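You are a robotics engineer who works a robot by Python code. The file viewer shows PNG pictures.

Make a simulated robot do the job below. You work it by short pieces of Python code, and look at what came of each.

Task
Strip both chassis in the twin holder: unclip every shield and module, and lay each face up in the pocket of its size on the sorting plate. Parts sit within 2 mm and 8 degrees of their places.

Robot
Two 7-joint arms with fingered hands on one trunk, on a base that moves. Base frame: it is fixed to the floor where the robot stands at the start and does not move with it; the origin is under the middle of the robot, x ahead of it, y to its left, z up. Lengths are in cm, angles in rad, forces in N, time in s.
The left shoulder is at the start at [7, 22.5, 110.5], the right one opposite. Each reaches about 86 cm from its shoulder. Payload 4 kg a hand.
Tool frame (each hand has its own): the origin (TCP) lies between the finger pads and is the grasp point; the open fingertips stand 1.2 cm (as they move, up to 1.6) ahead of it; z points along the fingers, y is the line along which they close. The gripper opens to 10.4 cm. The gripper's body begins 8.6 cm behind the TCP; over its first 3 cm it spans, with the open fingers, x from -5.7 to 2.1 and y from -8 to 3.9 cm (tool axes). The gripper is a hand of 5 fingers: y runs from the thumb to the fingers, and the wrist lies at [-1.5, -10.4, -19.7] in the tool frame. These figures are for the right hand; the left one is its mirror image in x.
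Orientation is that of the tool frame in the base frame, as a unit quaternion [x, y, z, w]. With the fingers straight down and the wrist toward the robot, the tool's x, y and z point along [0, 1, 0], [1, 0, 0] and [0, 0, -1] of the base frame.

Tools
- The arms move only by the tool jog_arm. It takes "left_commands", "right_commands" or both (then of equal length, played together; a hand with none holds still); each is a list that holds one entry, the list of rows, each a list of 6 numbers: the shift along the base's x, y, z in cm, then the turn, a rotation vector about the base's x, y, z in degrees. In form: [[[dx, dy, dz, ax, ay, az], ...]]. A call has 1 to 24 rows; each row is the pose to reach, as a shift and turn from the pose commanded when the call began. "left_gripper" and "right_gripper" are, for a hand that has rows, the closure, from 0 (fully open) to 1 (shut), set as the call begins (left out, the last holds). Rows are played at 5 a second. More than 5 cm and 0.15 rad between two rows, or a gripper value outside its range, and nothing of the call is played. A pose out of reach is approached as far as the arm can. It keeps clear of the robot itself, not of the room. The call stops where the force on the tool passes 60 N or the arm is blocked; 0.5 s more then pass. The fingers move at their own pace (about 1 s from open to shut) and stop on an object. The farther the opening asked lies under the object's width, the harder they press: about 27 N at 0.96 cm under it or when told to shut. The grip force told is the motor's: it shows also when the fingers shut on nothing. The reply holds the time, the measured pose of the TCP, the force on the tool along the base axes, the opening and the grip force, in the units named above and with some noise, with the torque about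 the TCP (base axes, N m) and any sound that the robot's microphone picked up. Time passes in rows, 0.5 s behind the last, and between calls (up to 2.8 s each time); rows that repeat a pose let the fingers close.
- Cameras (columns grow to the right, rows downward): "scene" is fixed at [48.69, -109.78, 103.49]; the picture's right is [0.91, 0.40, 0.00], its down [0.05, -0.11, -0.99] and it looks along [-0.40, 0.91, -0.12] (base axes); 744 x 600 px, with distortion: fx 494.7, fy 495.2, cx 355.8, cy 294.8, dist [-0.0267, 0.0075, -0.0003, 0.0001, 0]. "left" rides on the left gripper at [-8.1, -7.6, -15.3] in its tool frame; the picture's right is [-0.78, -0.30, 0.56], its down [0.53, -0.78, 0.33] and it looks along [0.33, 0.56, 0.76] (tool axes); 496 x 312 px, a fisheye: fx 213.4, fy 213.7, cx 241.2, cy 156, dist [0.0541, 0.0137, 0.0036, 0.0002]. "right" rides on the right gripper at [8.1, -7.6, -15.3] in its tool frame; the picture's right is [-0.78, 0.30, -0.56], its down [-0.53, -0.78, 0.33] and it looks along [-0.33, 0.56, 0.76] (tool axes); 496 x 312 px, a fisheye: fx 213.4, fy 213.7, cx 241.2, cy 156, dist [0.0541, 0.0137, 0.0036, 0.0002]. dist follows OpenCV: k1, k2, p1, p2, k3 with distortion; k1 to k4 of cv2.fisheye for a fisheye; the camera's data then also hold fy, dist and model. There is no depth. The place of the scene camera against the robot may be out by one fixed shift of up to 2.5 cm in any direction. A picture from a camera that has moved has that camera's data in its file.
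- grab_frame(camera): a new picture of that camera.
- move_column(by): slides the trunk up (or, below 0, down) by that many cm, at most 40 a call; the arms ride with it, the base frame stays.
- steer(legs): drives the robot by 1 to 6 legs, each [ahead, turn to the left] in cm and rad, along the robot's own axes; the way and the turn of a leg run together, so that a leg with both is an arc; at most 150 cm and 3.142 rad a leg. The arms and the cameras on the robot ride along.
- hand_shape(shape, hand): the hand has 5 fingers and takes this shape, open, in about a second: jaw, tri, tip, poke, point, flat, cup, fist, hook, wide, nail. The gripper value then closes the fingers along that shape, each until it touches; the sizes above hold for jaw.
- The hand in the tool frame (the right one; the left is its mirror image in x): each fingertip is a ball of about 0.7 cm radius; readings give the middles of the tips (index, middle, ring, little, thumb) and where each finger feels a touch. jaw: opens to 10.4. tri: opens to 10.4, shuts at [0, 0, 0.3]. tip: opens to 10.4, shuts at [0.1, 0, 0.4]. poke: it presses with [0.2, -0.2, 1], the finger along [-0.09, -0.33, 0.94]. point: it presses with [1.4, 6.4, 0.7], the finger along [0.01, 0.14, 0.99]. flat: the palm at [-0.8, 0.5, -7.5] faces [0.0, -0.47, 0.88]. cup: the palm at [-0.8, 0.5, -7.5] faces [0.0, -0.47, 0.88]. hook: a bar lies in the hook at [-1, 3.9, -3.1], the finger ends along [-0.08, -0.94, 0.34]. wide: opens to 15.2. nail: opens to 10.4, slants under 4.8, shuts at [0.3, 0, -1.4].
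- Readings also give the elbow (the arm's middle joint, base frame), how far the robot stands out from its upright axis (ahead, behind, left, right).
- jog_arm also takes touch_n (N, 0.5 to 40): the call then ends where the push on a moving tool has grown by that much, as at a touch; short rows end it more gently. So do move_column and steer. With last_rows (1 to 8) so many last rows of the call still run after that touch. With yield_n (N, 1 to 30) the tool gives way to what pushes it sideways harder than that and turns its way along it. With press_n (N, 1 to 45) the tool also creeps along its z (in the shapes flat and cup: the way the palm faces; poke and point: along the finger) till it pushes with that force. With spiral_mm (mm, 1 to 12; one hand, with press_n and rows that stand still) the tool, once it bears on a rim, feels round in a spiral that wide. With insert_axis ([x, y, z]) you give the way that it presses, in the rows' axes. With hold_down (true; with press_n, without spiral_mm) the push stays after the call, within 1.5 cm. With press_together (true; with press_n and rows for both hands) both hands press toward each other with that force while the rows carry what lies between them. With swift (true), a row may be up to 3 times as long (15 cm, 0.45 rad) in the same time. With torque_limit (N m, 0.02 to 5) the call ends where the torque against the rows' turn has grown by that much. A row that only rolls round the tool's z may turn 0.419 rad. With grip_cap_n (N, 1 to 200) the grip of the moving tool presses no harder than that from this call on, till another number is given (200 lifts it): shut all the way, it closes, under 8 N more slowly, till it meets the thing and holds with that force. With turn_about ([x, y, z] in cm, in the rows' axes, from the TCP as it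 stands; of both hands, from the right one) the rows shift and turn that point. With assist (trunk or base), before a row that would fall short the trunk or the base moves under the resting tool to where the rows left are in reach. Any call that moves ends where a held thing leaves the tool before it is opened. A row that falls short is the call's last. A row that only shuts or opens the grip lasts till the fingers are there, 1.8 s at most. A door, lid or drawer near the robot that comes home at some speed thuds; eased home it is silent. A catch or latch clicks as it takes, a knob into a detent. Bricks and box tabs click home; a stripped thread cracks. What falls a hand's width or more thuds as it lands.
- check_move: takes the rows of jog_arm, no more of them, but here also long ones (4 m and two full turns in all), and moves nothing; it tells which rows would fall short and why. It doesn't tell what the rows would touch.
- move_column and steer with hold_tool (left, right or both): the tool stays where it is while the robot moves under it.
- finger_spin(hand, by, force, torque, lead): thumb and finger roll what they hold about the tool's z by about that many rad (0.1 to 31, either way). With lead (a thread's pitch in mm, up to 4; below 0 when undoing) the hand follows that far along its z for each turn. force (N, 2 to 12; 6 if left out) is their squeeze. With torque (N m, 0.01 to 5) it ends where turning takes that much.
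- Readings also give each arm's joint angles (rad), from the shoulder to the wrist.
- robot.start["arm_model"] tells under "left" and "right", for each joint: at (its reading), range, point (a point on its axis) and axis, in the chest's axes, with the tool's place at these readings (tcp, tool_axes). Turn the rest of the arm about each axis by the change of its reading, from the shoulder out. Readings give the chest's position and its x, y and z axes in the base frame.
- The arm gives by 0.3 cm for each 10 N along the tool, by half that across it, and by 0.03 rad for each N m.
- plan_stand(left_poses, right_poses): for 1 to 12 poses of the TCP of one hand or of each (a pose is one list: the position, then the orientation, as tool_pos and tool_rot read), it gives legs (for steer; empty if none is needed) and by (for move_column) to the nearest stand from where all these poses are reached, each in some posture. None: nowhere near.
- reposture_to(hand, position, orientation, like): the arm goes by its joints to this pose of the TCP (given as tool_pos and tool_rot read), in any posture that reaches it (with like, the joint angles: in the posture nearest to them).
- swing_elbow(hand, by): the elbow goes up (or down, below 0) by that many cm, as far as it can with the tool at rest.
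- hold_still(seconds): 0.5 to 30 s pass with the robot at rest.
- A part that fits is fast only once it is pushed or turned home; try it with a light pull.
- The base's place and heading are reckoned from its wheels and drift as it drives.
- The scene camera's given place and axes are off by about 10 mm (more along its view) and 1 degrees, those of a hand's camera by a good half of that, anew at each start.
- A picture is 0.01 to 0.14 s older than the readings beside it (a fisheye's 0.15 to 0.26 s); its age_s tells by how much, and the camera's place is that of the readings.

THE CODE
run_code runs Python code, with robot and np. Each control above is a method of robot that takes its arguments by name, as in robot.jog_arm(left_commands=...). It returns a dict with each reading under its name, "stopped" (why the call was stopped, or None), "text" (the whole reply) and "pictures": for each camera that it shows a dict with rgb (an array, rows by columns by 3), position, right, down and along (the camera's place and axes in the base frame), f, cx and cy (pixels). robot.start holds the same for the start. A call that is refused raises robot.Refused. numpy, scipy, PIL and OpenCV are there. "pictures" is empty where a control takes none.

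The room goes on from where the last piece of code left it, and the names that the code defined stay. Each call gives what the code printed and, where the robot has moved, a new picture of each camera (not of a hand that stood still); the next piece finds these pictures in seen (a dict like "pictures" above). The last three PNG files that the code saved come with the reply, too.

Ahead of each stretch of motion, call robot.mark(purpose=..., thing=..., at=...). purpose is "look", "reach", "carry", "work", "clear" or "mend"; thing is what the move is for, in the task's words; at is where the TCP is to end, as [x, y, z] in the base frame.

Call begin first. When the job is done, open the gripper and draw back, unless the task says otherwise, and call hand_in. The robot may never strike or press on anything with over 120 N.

Request:
begin()

```text
The code runs in /workdir/runs/start0.
time_s: 0.0
left_tool_pos: [48.16, 31.3, 115.98]
left_tool_rot: [0.706, 0.708, 0.0, 0.0]
left_wrist_force: [-0.6, -0.4, -1.7]
left_ft_torque: [0.04, -0.02, 0.02]
left_gripper_width: 10.36
left_gripper_force: 0.1
left_shape: jaw
left_fingertips: [[-0.6, 5.78, 0.25], [1.11, 5.86, 0.37], [2.82, 6.03, -0.01], [4.31, 5.69, -1.91], [0.02, -5.96, 0.16]]
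left_joint angles: [1.538, 0.963, -0.62, 1.874, 1.3, -2.011, 0.668]
left_elbow: [26.8, 48.91, 111.68]
right_tool_pos: [50.72, -3.83, 112.04]
right_tool_rot: [0.707, 0.707, 0.0, 0.0]
right_wrist_force: [0.3, 0.3, 0.1]
right_ft_torque: [0.01, 0.0, -0.02]
right_gripper_width: 10.35
right_gripper_force: 0.1
right_shape: jaw
right_fingertips: [[0.58, 5.8, 0.29], [-1.05, 5.98, 0.33], [-2.83, 5.99, 0.02], [-4.32, 5.77, -1.88], [-0.01, -5.95, 0.19]]
right_joint angles: [1.681, 0.325, -1.002, 1.792, 1.114, -2.011, 1.216]
right_elbow: [38.63, -31.37, 114.85]
trunk travel left (down, up): [-60.0, 34.0]
robot x, y, heading: [-0.08, 0.05, -0.001]
stands out: [58.4, 27.0, 57.0, 38.5]
chest position: [-0.02, 0.02, 110.56]
chest axes: [[1.0, 0.0, -0.0002], [0.0, 1.0, -0.0001], [0.0002, 0.0001, 1.0]]
at 0 s; pictures: scene, right, left
```

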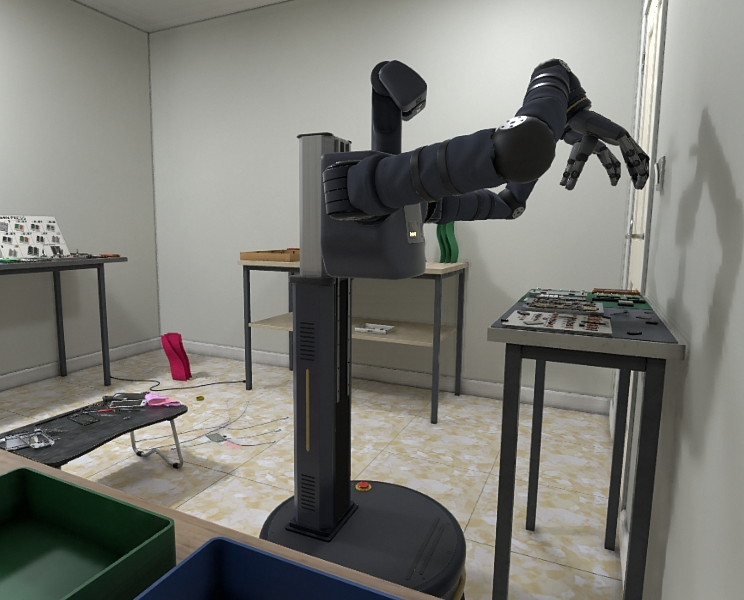

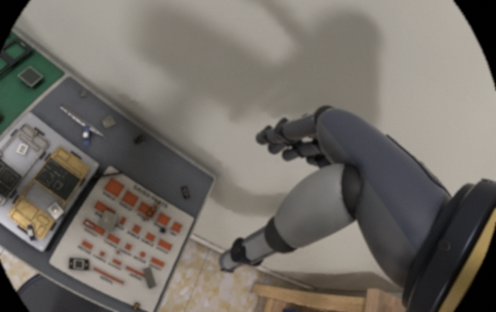

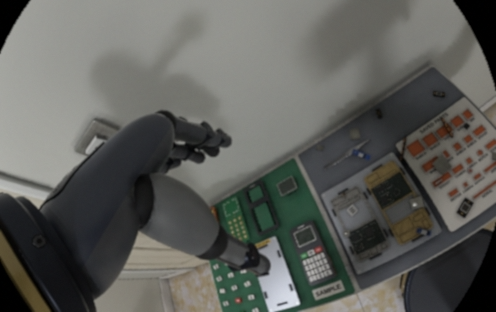

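```python
import numpy as np, cv2, os
from PIL import Image
print(robot.start.keys())
for k,v in robot.start['pictures'].items():
    print(k,{a:(b if a!='rgb' else b.shape) for a,b in v.items()})
def up(p,box,s,name):
    im=p['rgb'] if isinstance(p,dict) else p
    x0,y0,x1,y1=box
    c=im[y0:y1,x0:x1]
    c=cv2.resize(c,None,fx=s,fy=s,interpolation=cv2.INTER_CUBIC)
    Image.fromarray(c).save(name)
P=robot.start['pictures']
up(P['scene'],(470,260,700,380),5,'a.png')
up(P['right'],(0,60,240,312),4,'b.png')
up(P['left'],(280,60,496,312),4,'c.png')
print(robot.start['arm_model'])
print(os.getcwd())
```

```text
dict_keys(['stopped', 'text', 'time_s', 'left_tool_pos', 'left_tool_rot', 'left_wrist_force', 'left_ft_torque', 'left_gripper_width', 'left_gripper_force', 'left_shape', 'left_fingertips', 'left_joint angles', 'left_elbow', 'right_tool_pos', 'right_tool_rot', 'right_wrist_force', 'right_ft_torque', 'right_gripper_width', 'right_gripper_force', 'right_shape', 'right_fingertips', 'right_joint angles', 'right_elbow', 'trunk travel left (down, up)', 'robot x, y, heading', 'stands out', 'chest position', 'chest axes', 'pictures', 'arm_model'])
scene {'position': array([  48.69, -109.78,  103.49]), 'right': array([0.9146, 0.4044, 0.    ]), 'down': array([ 0.0477, -0.1078, -0.993 ]), 'along': array([-0.4015,  0.9082, -0.1179]), 'f': 494.7, 'cx': 355.8, 'cy': 294.8, 'fy': 495.2, 'dist': array([-0.0267,  0.0075, -0.0003,  0.0001,  0.    ]), 'model': 'radial', 'age_s': 0.123, 'rgb': (600, 744, 3)}
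right {'position': array([ 43.06,   4.16, 127.5 ]), 'right': array([ 0.2957, -0.7766,  0.5563]), 'down': array([-0.7775, -0.534 , -0.3322]), 'along': array([ 0.555 , -0.3343, -0.7617]), 'f': 213.4, 'cx': 241.2, 'cy': 156.0, 'fy': 213.7, 'dist': array([0.0541, 0.0137, 0.0036, 0.0002]), 'model': 'fisheye', 'age_s': 0.196, 'rgb': (312, 496, 3)}
left {'position': array([ 40.65,  23.38, 131.31]), 'right': array([-0.2967, -0.7756, -0.5573]), 'down': array([-0.7769,  0.5353, -0.3313]), 'along': array([ 0.5552,  0.3347, -0.7613]), 'f': 213.4, 'cx': 241.2, 'cy': 156.0, 'fy': 213.7, 'dist': array([0.0541, 0.0137, 0.0036, 0.0002]), 'model': 'fisheye', 'age_s': 0.163, 'rgb': (312, 496, 3)}
{'left': {'at': [1.53694, 0.96395, -0.61994, 1.87361, 1.29957, -2.0101, 0.66916], 'range': [[-1.15192, 2.96706], [-0.40143, 2.56563], [-2.56563, 2.56563], [0.03491, 2.51327], [-2.86234, 2.86234], [-2.00713, 2.00713], [-3.00197, 3.00197]], 'point': [[6.98, 15.49, 0.01], [6.98, 22.49, 0.01], [12.62, 30.62, -0.18], [26.8, 48.93, 0.97], [31.28, 44.73, 9.02], [37.84, 32.9, 25.18], [41.15, 32.9, 20.79]], 'axis': [[0.0, -1.0, -0.0001], [0.0337, -0.0001, 0.9994], [-0.57, -0.8214, 0.0191], [0.6486, -0.4641, -0.6032], [-0.3114, 0.5613, -0.7668], [-0.4953, -0.7845, -0.3732], [-0.6016, -0.0002, 0.7988]], 'slides': [False, False, False, False, False, False, False], 'tcp': [48.28, 31.4, 5.46], 'tool_axes': [[-0.0003, 1.0, 0.0], [1.0, 0.0003, -0.0003], [-0.0003, 0.0, -1.0]]}, 'right': {'at': [1.68075, 0.32463, -1.00199, 1.7928, 1.11317, -2.0101, 1.21684], 'range': [[-1.15192, 2.96706], [-0.40143, 2.56563], [-2.56563, 2.56563], [0.03491, 2.51327], [-2.86234, 2.86234], [-2.00713, 2.00713], [-3.00197, 3.00197]], 'point': [[6.98, -15.51, 0.01], [6.98, -22.51, 0.01], [16.31, -25.67, 1.04], [38.48, -31.44, 4.57], [40.37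, -23.29, 10.26], [40.27, -5.39, 21.39], [43.58, -5.39, 17.0]], 'axis': [[0.0, -1.0, -0.0001], [0.1098, 0.0001, -0.9939], [0.942, -0.319, 0.1041], [-0.2633, -0.5106, 0.8185], [-0.0046, 0.8491, 0.5282], [0.7491, -0.3469, 0.5643], [0.6015, -0.0006, -0.7988]], 'slides': [False, False, False, False, False, False, False], 'tcp': [50.71, -3.9, 1.67], 'tool_axes': [[0.0006, 1.0, -0.0003], [1.0, -0.0006, -0.0004], [-0.0004, -0.0003, -1.0]]}}
/workdir/runs/start0
at 0 s; pictures: a.png, b.png, c.png
```

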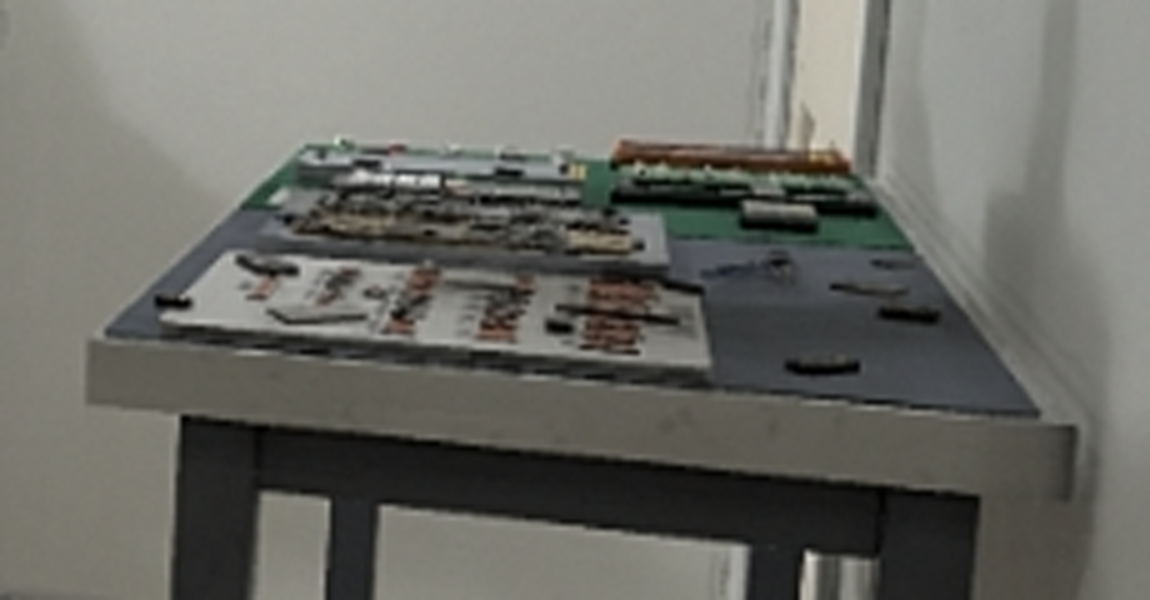

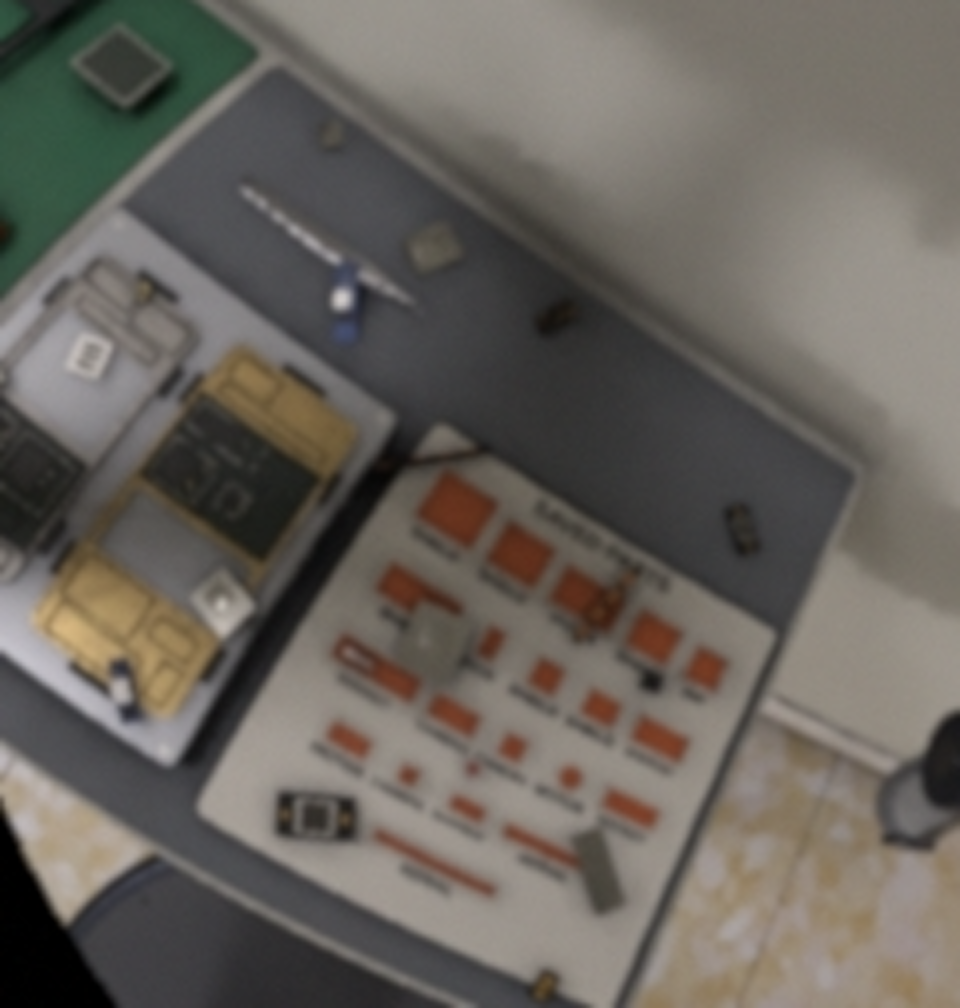

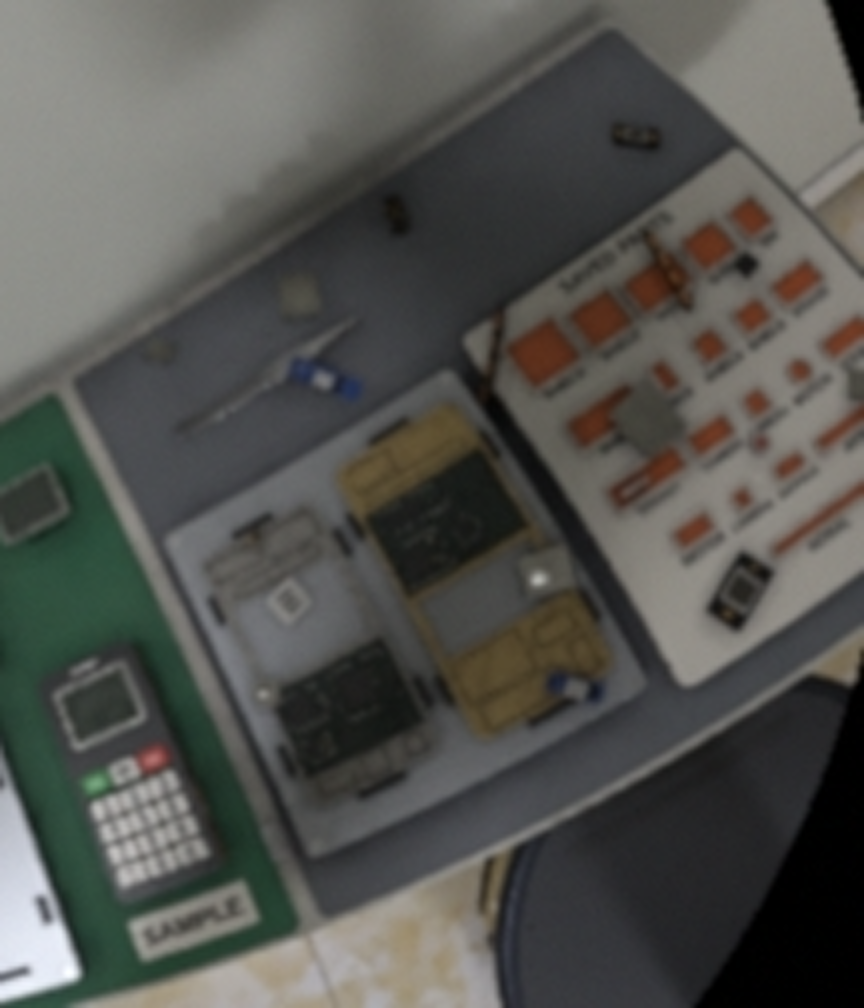

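```python
from scipy.spatial.transform import Rotation as Rot
def camR(p): return np.array([p['right'],p['down'],p['along']],float)
def proj(p,X):
    X=np.asarray(X,float); sh=X.shape[:-1]
    c=(X.reshape(-1,3)-np.array(p['position']))@camR(p).T
    d=p['dist']
    if p['model']=='fisheye':
        r=np.hypot(c[:,0],c[:,1]); th=np.arctan2(r,c[:,2])
        td=th*(1+d[0]*th**2+d[1]*th**4+d[2]*th**6+d[3]*th**8)
        s=td/np.maximum(r,1e-9); x=c[:,0]*s; y=c[:,1]*s
    else:
        x=c[:,0]/c[:,2]; y=c[:,1]/c[:,2]; r2=x*x+y*y
        k=1+d[0]*r2+d[1]*r2**2+d[4]*r2**3
        x,y=x*k+2*d[2]*x*y+d[3]*(r2+2*x*x), y*k+d[2]*(r2+2*y*y)+2*d[3]*x*y
    return np.stack([p['f']*x+p['cx'],p['fy']*y+p['cy']],-1).reshape(sh+(2,))
def ray(p,uv):
    u,v=uv; x=(u-p['cx'])/p['f']; y=(v-p['cy'])/p['fy']; d=p['dist']
    if p['model']=='fisheye':
        td=np.hypot(x,y); th=td
        for i in range(20): th=td/(1+d[0]*th**2+d[1]*th**4+d[2]*th**6+d[3]*th**8)
        c=np.array([x/td*np.sin(th),y/td*np.sin(th),np.cos(th)])
    else:
        K=np.array([[p['f'],0,p['cx']],[0,p['fy'],p['cy']],[0,0,1]])
        q=cv2.undistortPoints(np.array([[[u,v]]],float),K,np.array(d))[0,0]
        c=np.array([q[0],q[1],1]); c/=np.linalg.norm(c)
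    return camR(p).T@c
def onz(p,uv,z):
    r=ray(p,uv); o=np.array(p['position']); return o+r*(z-o[2])/r[2]
def tri(obs):
    A=np.zeros((3,3)); b=np.zeros(3)
    for p,uv in obs:
        r=ray(p,uv); M=np.eye(3)-np.outer(r,r); A+=M; b+=M@np.array(p['position'])
    X=np.linalg.solve(A,b)
    return X,[np.round(proj(p,X)-np.array(uv),1) for p,uv in obs]
def ortho(p,xr,yr,z,s,grid=0,name=None):
    # picture: up = +x, left = +y ; s px per cm
    xs=xr[1]-(np.arange(int((xr[1]-xr[0])*s))+.5)/s; ys=yr[1]-(np.arange(int((yr[1]-yr[0])*s))+.5)/s
    X,Y=np.meshgrid(xs,ys,indexing='ij')
    uv=proj(p,np.stack([X,Y,np.full_like(X,z)],-1)).astype(np.float32)
    im=cv2.remap(p['rgb'],uv[...,0],uv[...,1],cv2.INTER_CUBIC)
    if grid:
        im=im.copy()
        for x in np.arange(np.ceil(xr[0]/grid)*grid,xr[1],grid):
            r=int((xr[1]-x)*s); cv2.line(im,(0,r),(12,r),(255,255,0),1); cv2.putText(im,'%g'%x,(14,r+4),0,0.45,(255,255,0),1)
        for y in np.arange(np.ceil(yr[0]/grid)*grid,yr[1],grid):
            c=int((yr[1]-y)*s); cv2.line(im,(c,0),(c,12),(255,255,0),1); cv2.putText(im,'%g'%y,(c-8,26),0,0.45,(255,255,0),1)
    if name: Image.fromarray(im).save(name)
    return im
R0,L0,S0=P['right'],P['left'],P['scene']
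def b(u,v): return (u/4-.375,v/4+60-.375)
def c(u,v): return (u/4+280-.375,v/4+60-.375)
def a(u,v): return (u/5+470-.4,v/5+260-.4)
for n,ub,uc in [('shield1',(458,510),(543,354)),('sh2',(521,553),(600,318)),('sim',(707,667),(750,215)),('mod',(316,816),(741,591)),('white',(89,357),(289,600)),('blk',(742,530),(636,136)),('holdercorner',(397,412),(450,370)),('platecorner',(198,808),(685,688)),('matcorner',(858,468),(612,28))]:
    print(n,tri([(R0,b(*ub)),(L0,c(*uc))]))
print(tri([(R0,b(742,530)),(L0,c(636,136)),(S0,a(822,365))]))
```

```text
shield1 (array([50.8854197 ,  7.43153165, 86.62680518]), [array([-0.5,  0.8]), array([-0.5, -0.7])])
sh2 (array([50.63277802,  3.95961356, 86.89389828]), [array([-0.4,  0.8]), array([-0.5, -0.7])])
sim (array([50.15332138, -6.22191623, 87.01814773]), [array([-0.2,  0.7]), array([-0.4, -0.5])])
mod (array([36.40904264,  6.37330554, 86.86315601]), [array([-0.3,  0.8]), array([-0.5, -0.6])])
white (array([47.11321553, 24.84598852, 88.00376634]), [array([-0.5,  0.7]), array([-0.3, -0.6])])
blk (array([57.27622974, -4.98100134, 86.68588843]), [array([-0.2,  0.4]), array([-0.2, -0.3])])
holdercorner (array([52.81244565, 12.06517681, 87.60548216]), [array([-0.9,  1.5]), array([-0.9, -1.3])])
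platecorner (array([34.24064454, 10.82037008, 86.49395026]), [array([-0.4,  1. ]), array([-0.6, -0.7])])
matcorner (array([63.38354346, -9.20132592, 87.0597381 ]), [array([-0.7,  1.1]), array([-0.7, -1.1])])
(array([58.51364728, -5.70760938, 85.21282418]), [array([ 2.8, -1.6]), array([-3. , -1.9]), array([-7.8,  1.4])])
at 0 s; pictures: none, as the robot has not moved
```

```python
ortho(R0,(28,66),(-14,34),87,24,2,'a.png');ortho(L0,(28,66),(-14,34),87,24,2,'b.png')
```

```text
at 0 s; pictures: a.png, b.png
```

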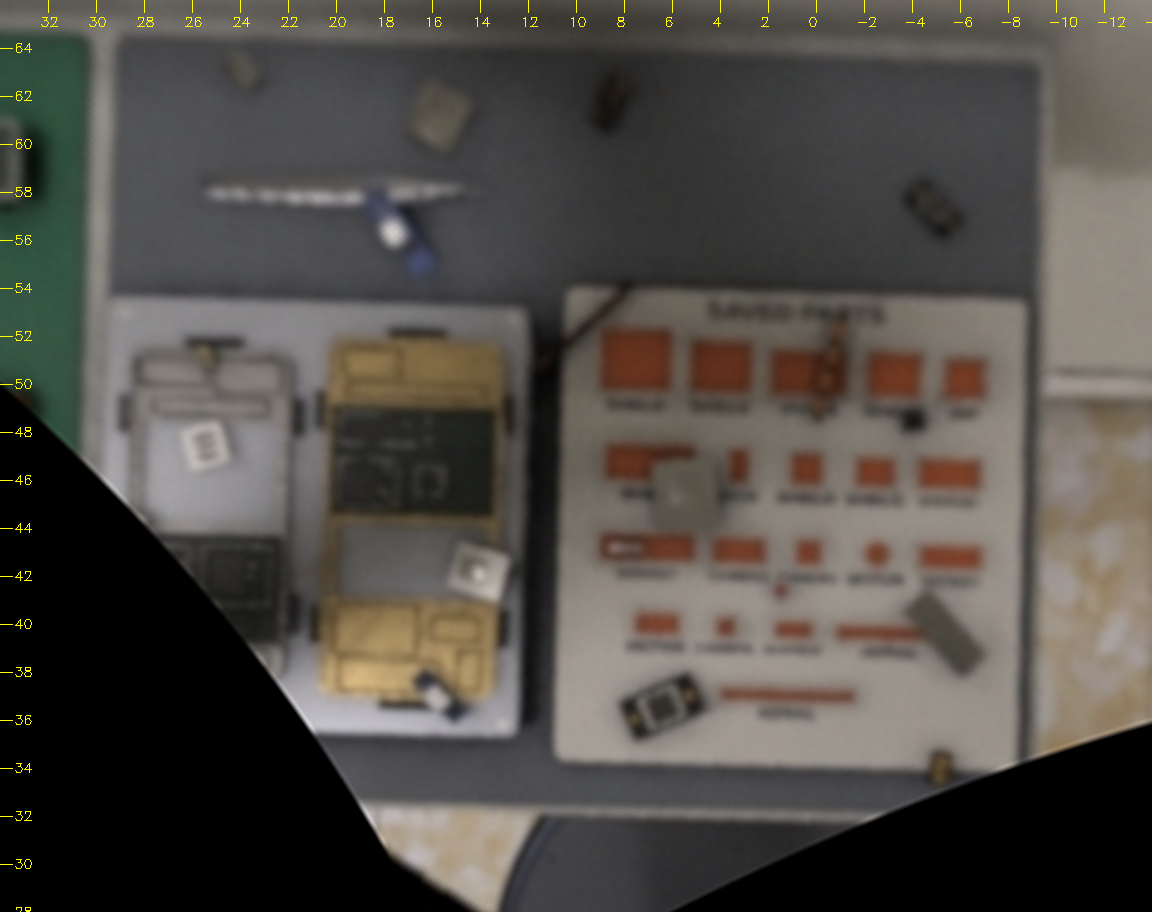

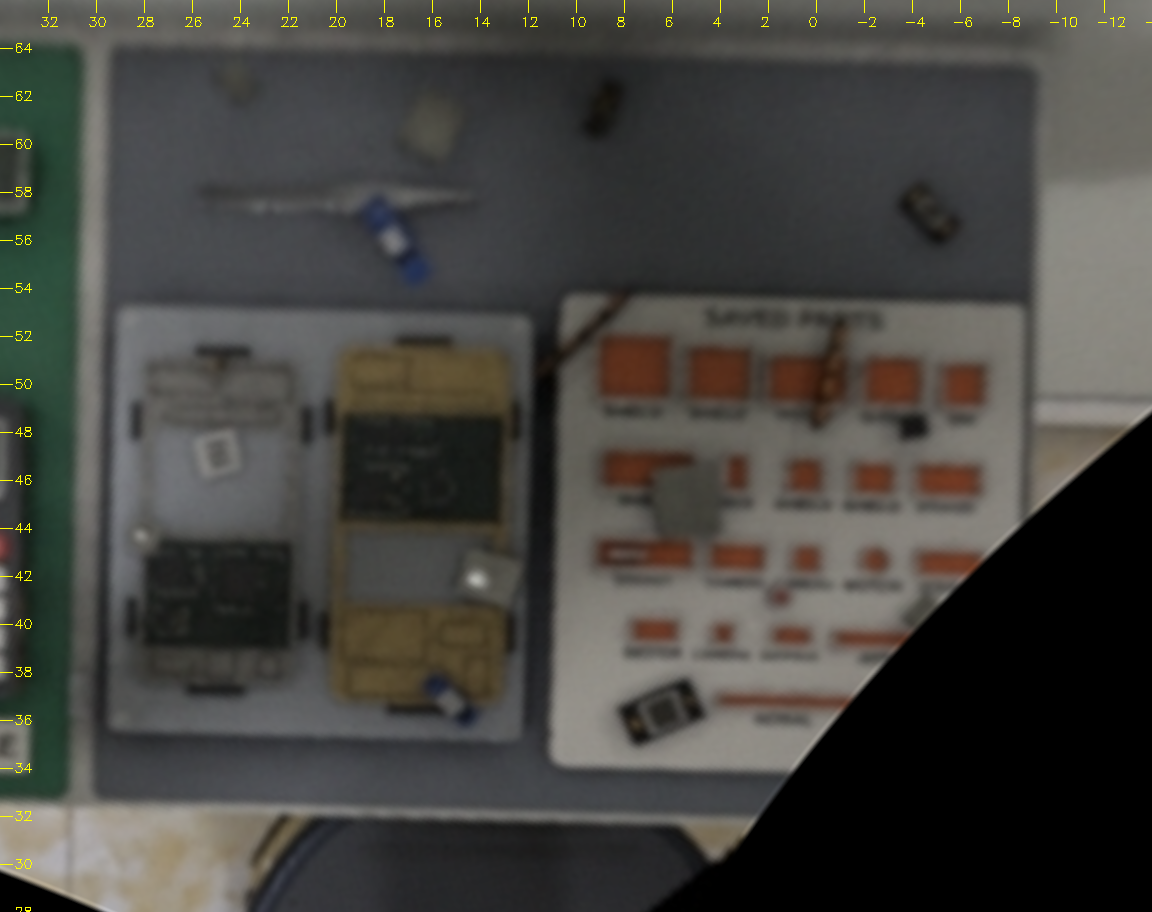

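```python
def grab(cam,n=1):
    ps=[robot.grab_frame(camera=cam) for i in range(n)]
    p=dict(ps[-1]['pictures'][cam])
    p['rgb']=np.clip(np.mean([q['pictures'][cam]['rgb'].astype(float) for q in ps],0)+.5,0,255).astype(np.uint8)
    p['t']=ps[-1].get('time_s')
    return p
r=robot.grab_frame(camera='right'); print(r['text'], r.keys())
R1=grab('right',4);L1=grab('left',4);S1=grab('scene',4)
print(R1['t'],R1['position'],R0['position'])
ortho(R1,(28,66),(-14,34),87,24,2,'a.png');ortho(L1,(28,66),(-14,34),87,24,2,'b.png')
up(S1,(470,260,700,380),5,'c.png')
```

```text
taken dict_keys(['stopped', 'text', 'taken', 'pictures'])
None [ 43.06   4.16 127.5 ] [ 43.06   4.16 127.5 ]
at 0 s; pictures: a.png, b.png, c.png
```

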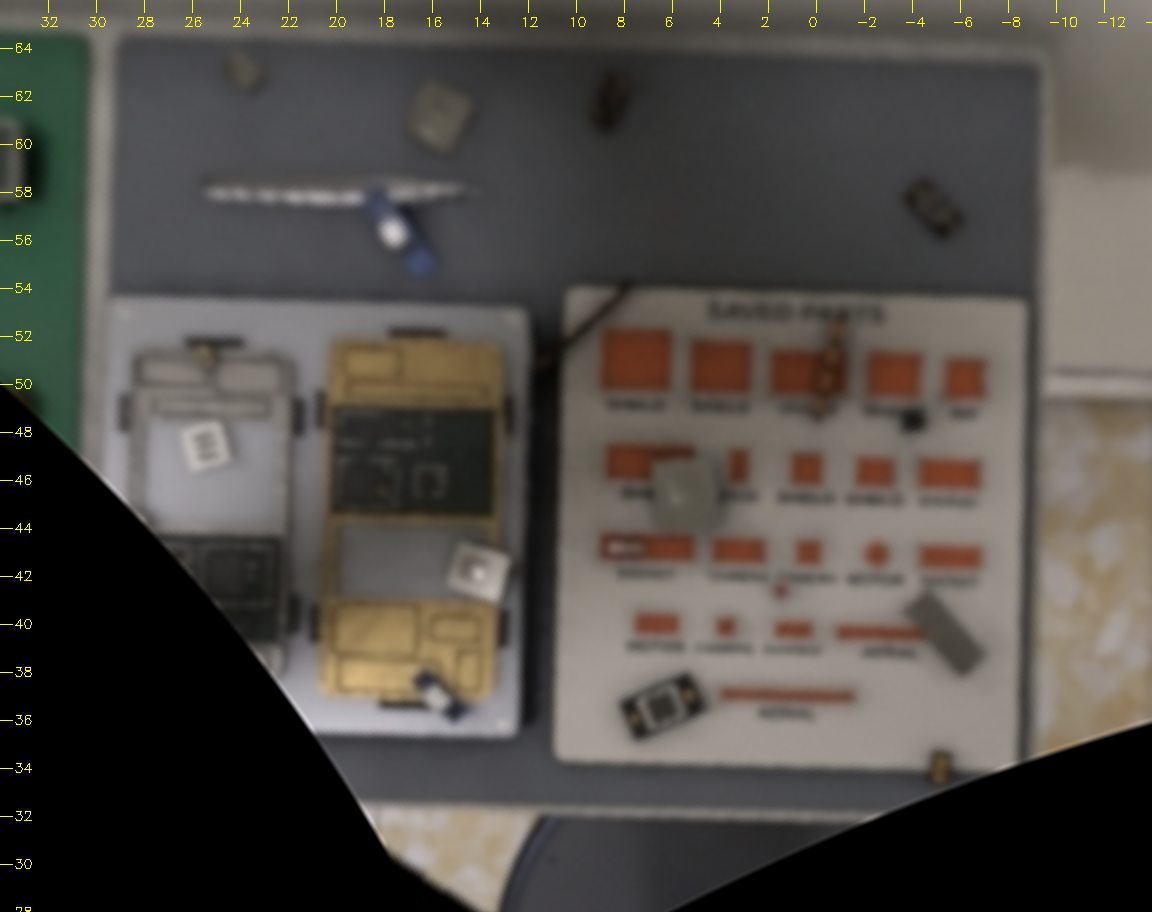

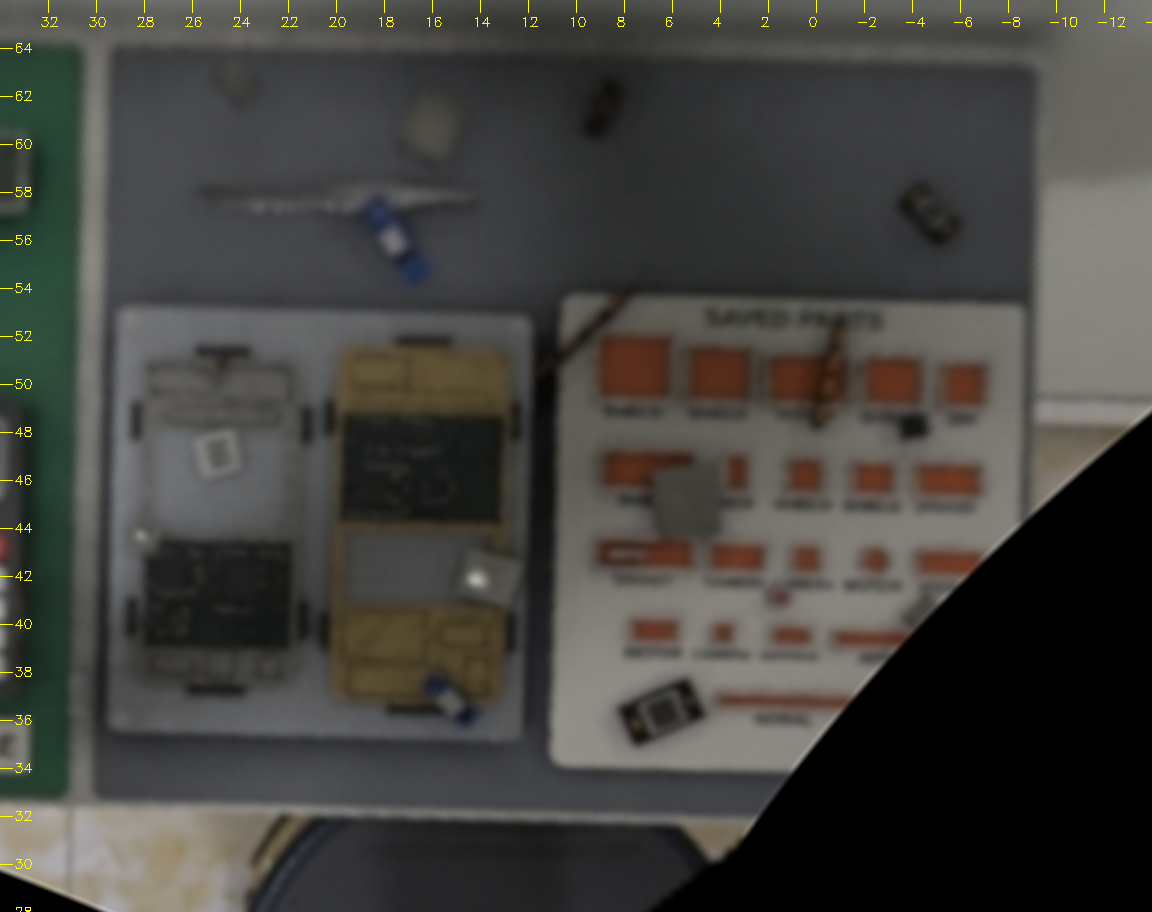

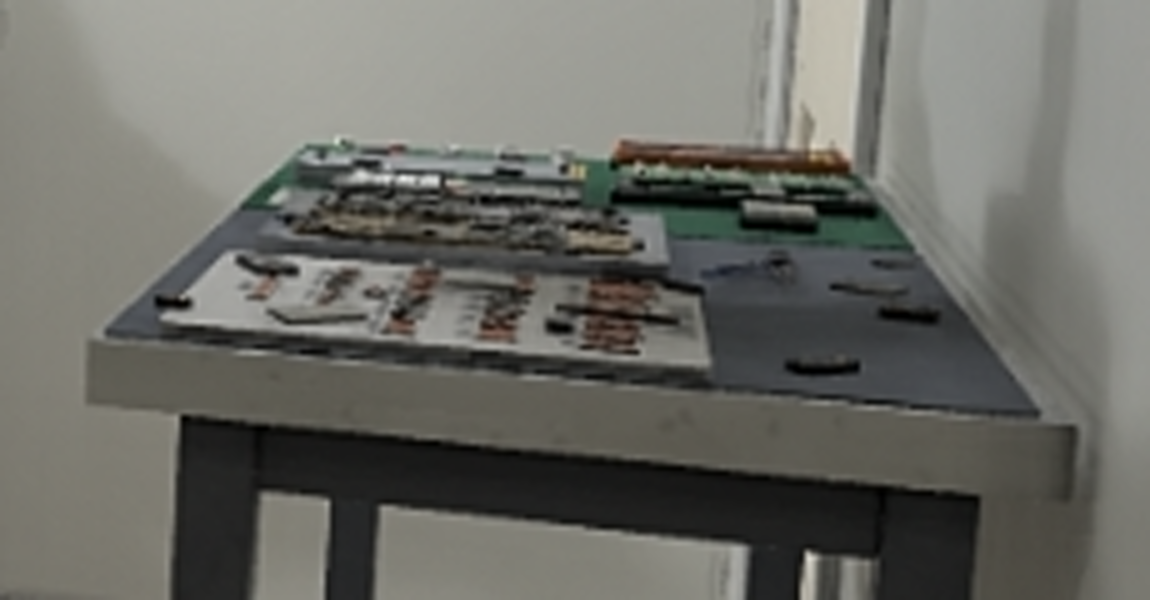

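```python
up(S1,(0,195,160,295),6,'a.png');up(S1,(0,370,290,480),4,'b.png');up(S1,(230,210,480,370),4,'c.png')
```

```text
at 0 s; pictures: a.png, b.png, c.png
```

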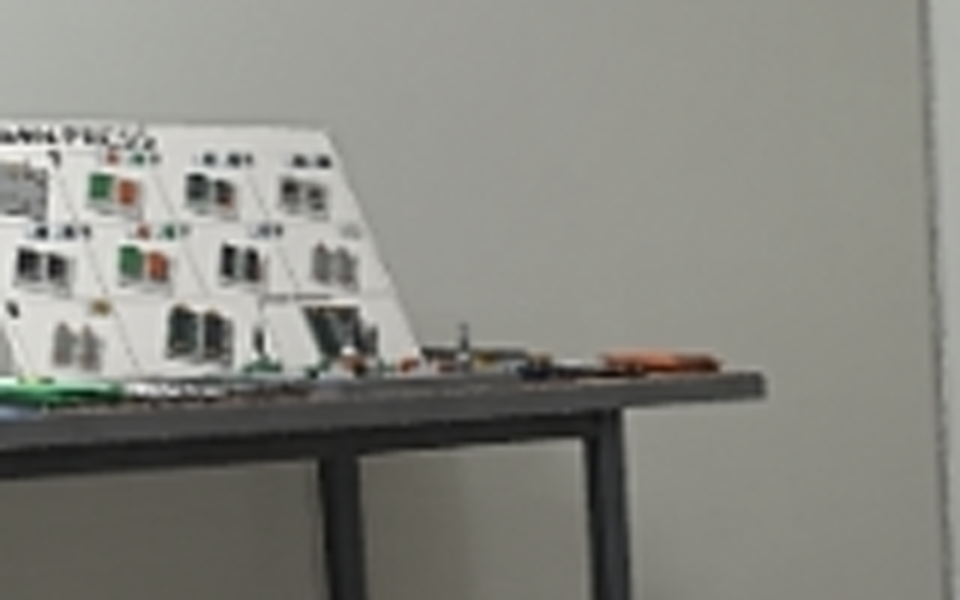

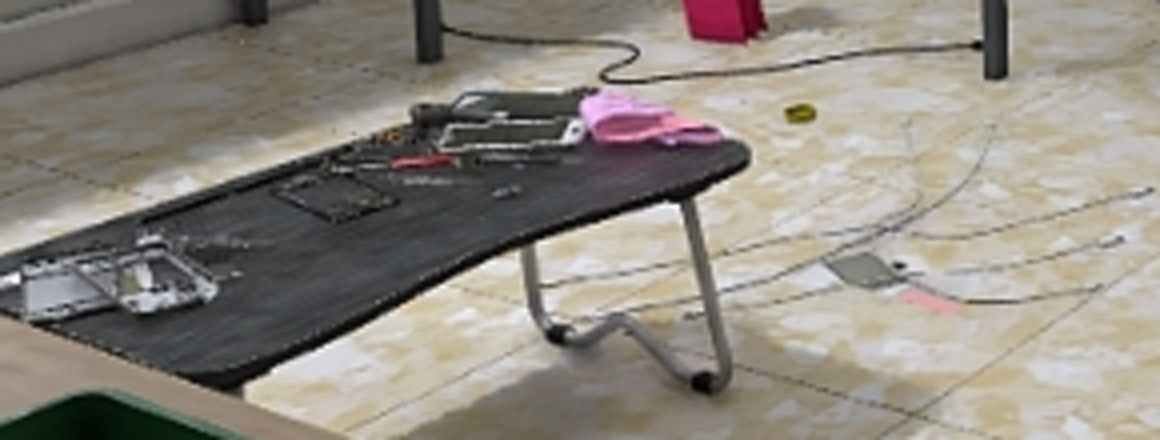

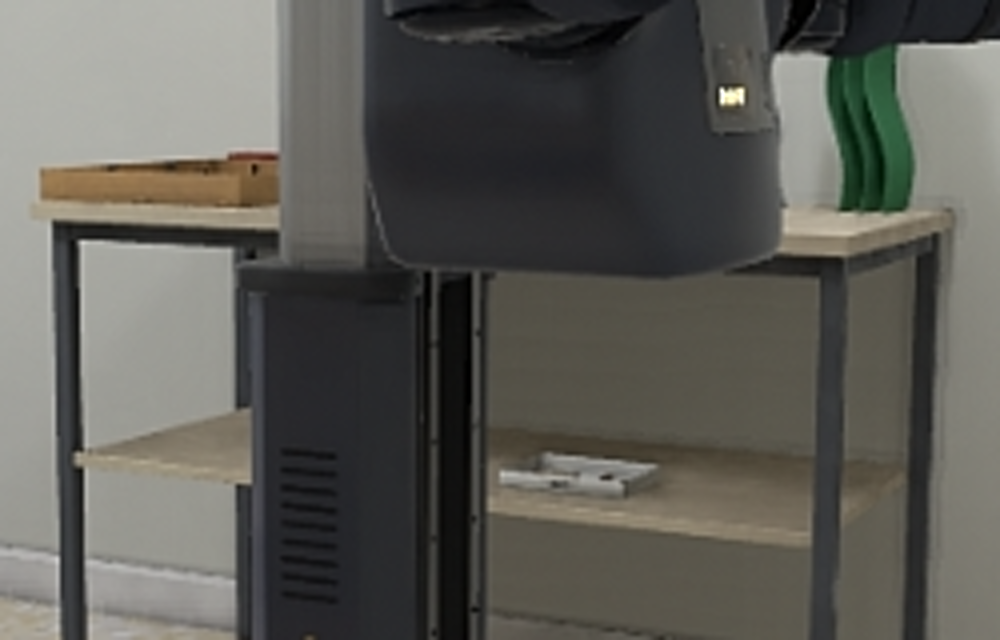

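```python
up(L1,(0,0,496,312),2.5,'a.png');up(R1,(0,0,496,312),2.5,'b.png');ortho(L1,(28,70),(10,65),87,20,2,'c.png')
```

```text
at 0 s; pictures: a.png, b.png, c.png
```

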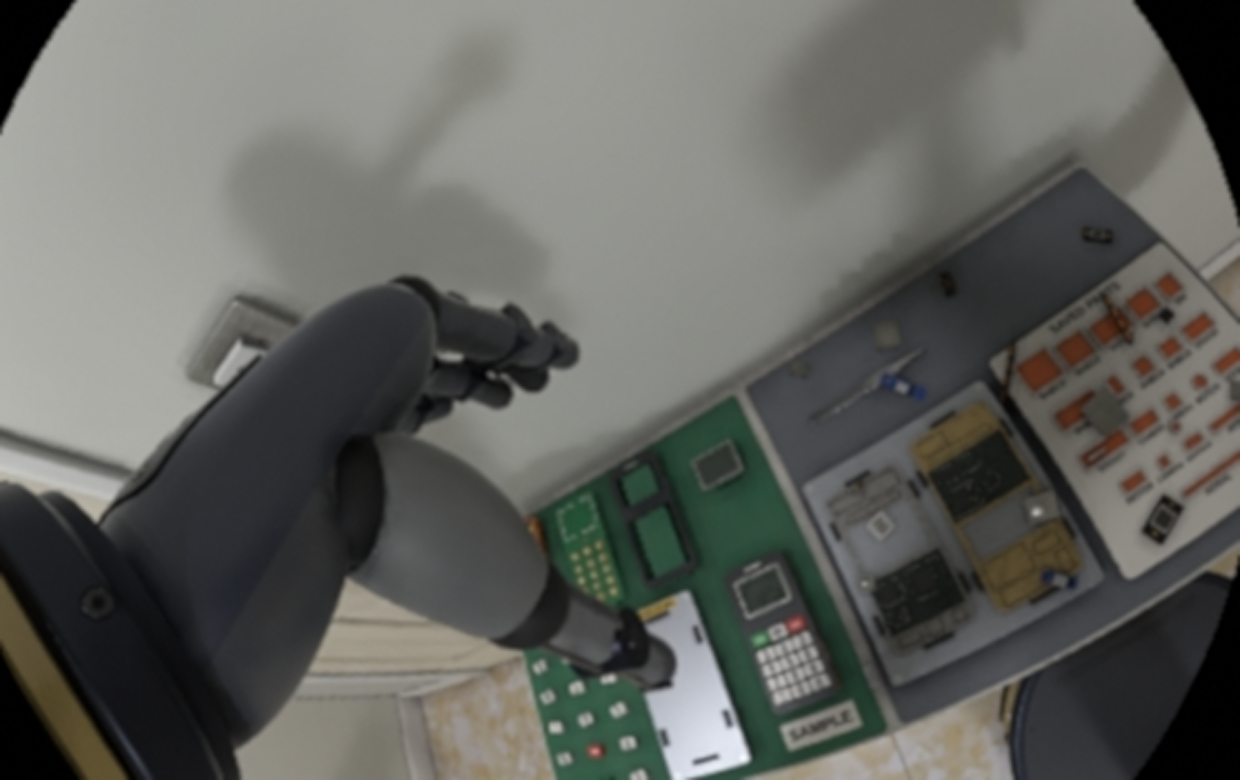

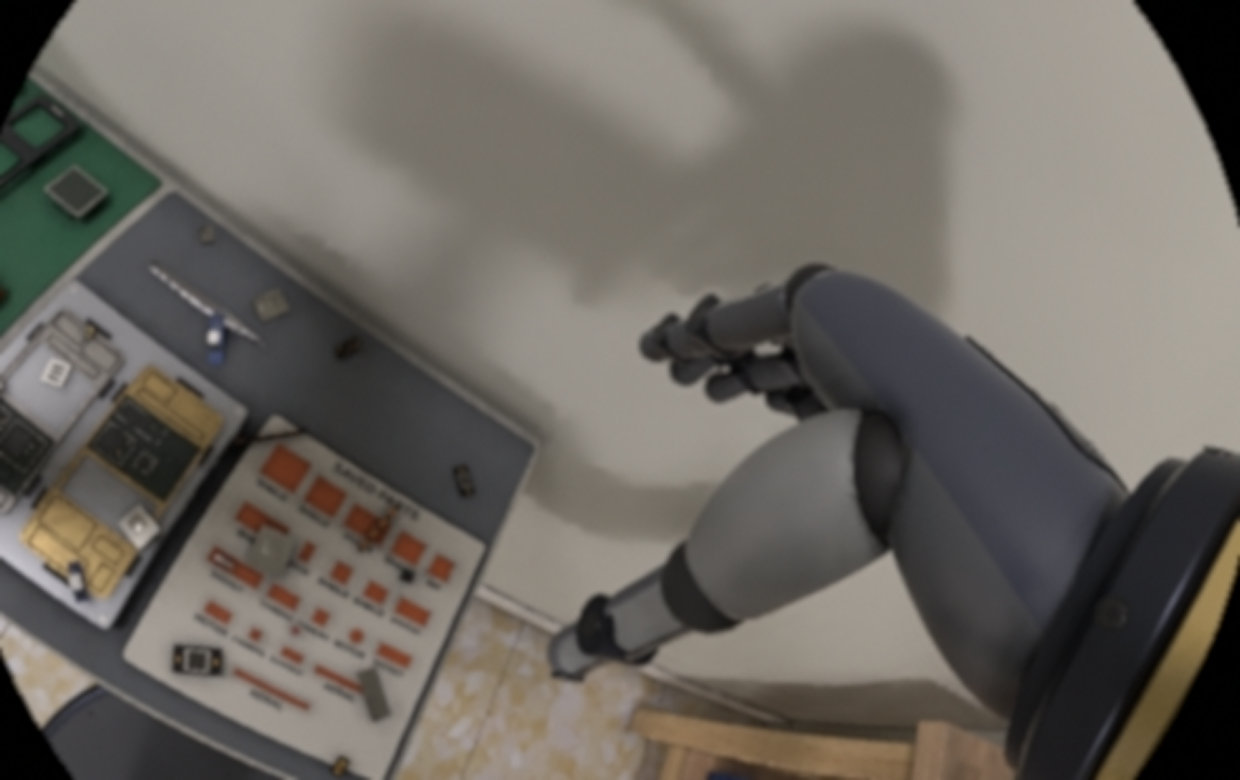

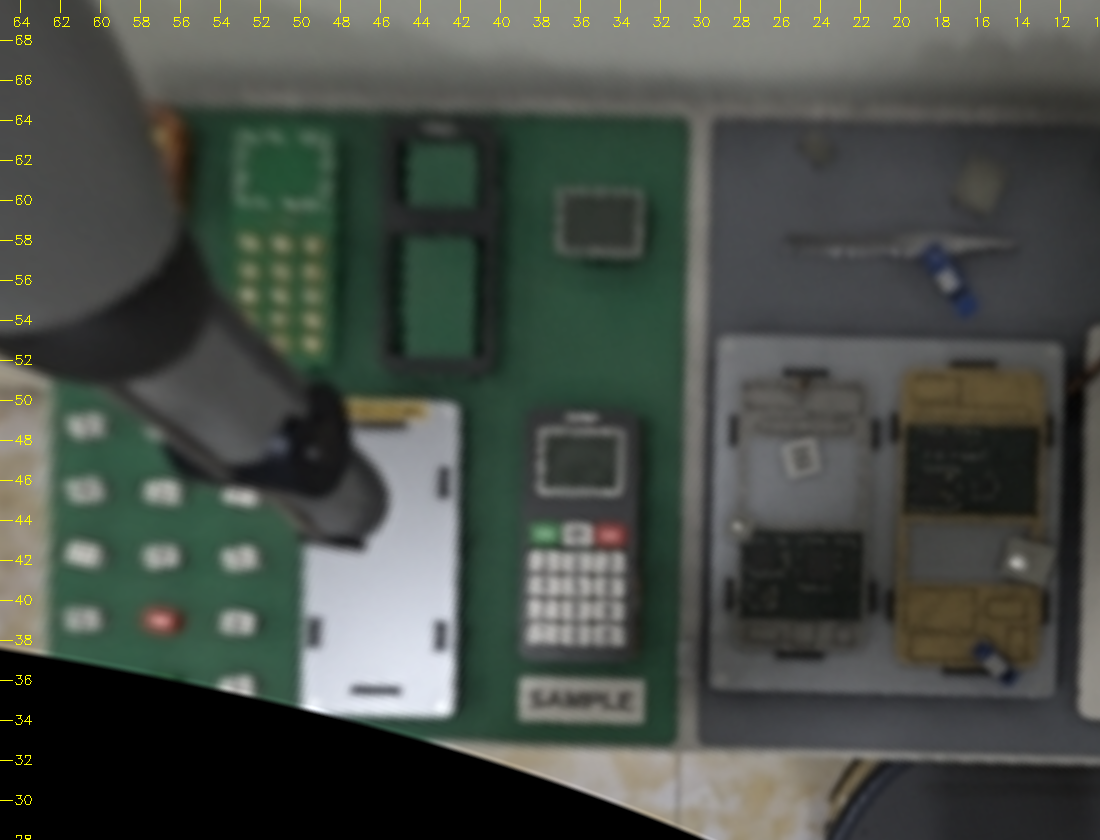

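```python
from scipy.optimize import least_squares
AM=robot.start['arm_model']
def fk(hand,q,chest=(0,0,110.5)):
    m=AM[hand]; Rm=np.eye(3); t=np.zeros(3); pts=[]
    for i in range(7):
        ax=np.array(m['axis'][i]); ax/=np.linalg.norm(ax); pt=np.array(m['point'][i])
        pts.append(Rm@pt+t+chest)
        Ri=Rot.from_rotvec(ax*(q[i]-m['at'][i])).as_matrix()
        t=t+Rm@(pt-Ri@pt); Rm=Rm@Ri
    return Rm@np.array(m['tcp'])+t+chest, Rm@np.array(m['tool_axes']).T, np.array(pts)
RD=np.array([[0,1,0],[1,0,0],[0,0,-1.]]).T
def Ryaw(deg): return Rot.from_euler('z',deg,degrees=True).as_matrix()@RD
def ik(hand,pos,R,q0=None,chest=(0,0,110.5),w=0.05):
    m=AM[hand]; rg=np.array(m['range']); q0=np.clip(np.array(m['at'] if q0 is None else q0),rg[:,0]+.01,rg[:,1]-.01)
    def f(q):
        p,Rr,_=fk(hand,q,chest)
        return np.r_[p-pos,20*Rot.from_matrix(Rr@R.T).as_rotvec(),w*(q-q0)]
    s=least_squares(f,q0,bounds=(rg[:,0],rg[:,1]))
    return s.x,np.linalg.norm(s.fun[:6])
for hand in ['right','left']:
  for pos in [(45,5,86),(36,-5,86),(57,-5,86),(61,16,86),(45,27,86),(37,15,86)]:
    out=[]
    for yaw in range(-120,121,30):
        q,e=ik(hand,np.array(pos),Ryaw(yaw)); out.append('%d:%s'%(yaw,'ok' if e<.1 else '%.1f'%e))
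    print(hand,pos,' '.join(out))
```

```text
right (45, 5, 86) -120:2.1 -90:ok -60:ok -30:ok 0:ok 30:ok 60:ok 90:ok 120:ok
right (36, -5, 86) -120:1.0 -90:ok -60:0.3 -30:ok 0:ok 30:ok 60:ok 90:ok 120:ok
right (57, -5, 86) -120:ok -90:ok -60:ok -30:ok 0:ok 30:ok 60:ok 90:ok 120:ok
right (61, 16, 86) -120:8.9 -90:6.9 -60:3.9 -30:0.3 0:ok 30:ok 60:ok 90:ok 120:2.5
right (45, 27, 86) -120:12.8 -90:10.1 -60:8.2 -30:5.1 0:1.5 30:ok 60:ok 90:ok 120:ok
right (37, 15, 86) -120:7.9 -90:4.0 -60:0.7 -30:ok 0:ok 30:ok 60:ok 90:ok 120:ok
left (45, 5, 86) -120:ok -90:ok -60:ok -30:ok 0:ok 30:ok 60:ok 90:ok 120:0.7
left (36, -5, 86) -120:ok -90:ok -60:ok -30:ok 0:ok 30:ok 60:ok 90:1.4 120:4.0
left (57, -5, 86) -120:ok -90:ok -60:ok -30:ok 0:ok 30:ok 60:ok 90:ok 120:1.6
left (61, 16, 86) -120:ok -90:ok -60:ok -30:ok 0:ok 30:ok 60:ok 90:ok 120:ok
left (45, 27, 86) -120:ok -90:ok -60:ok -30:ok 0:ok 30:ok 60:ok 90:ok 120:0.6
left (37, 15, 86) -120:ok -90:ok -60:ok -30:1.0 0:2.0 30:ok 60:ok 90:3.9 120:3.4
at 0 s; pictures: none, as the robot has not moved
```

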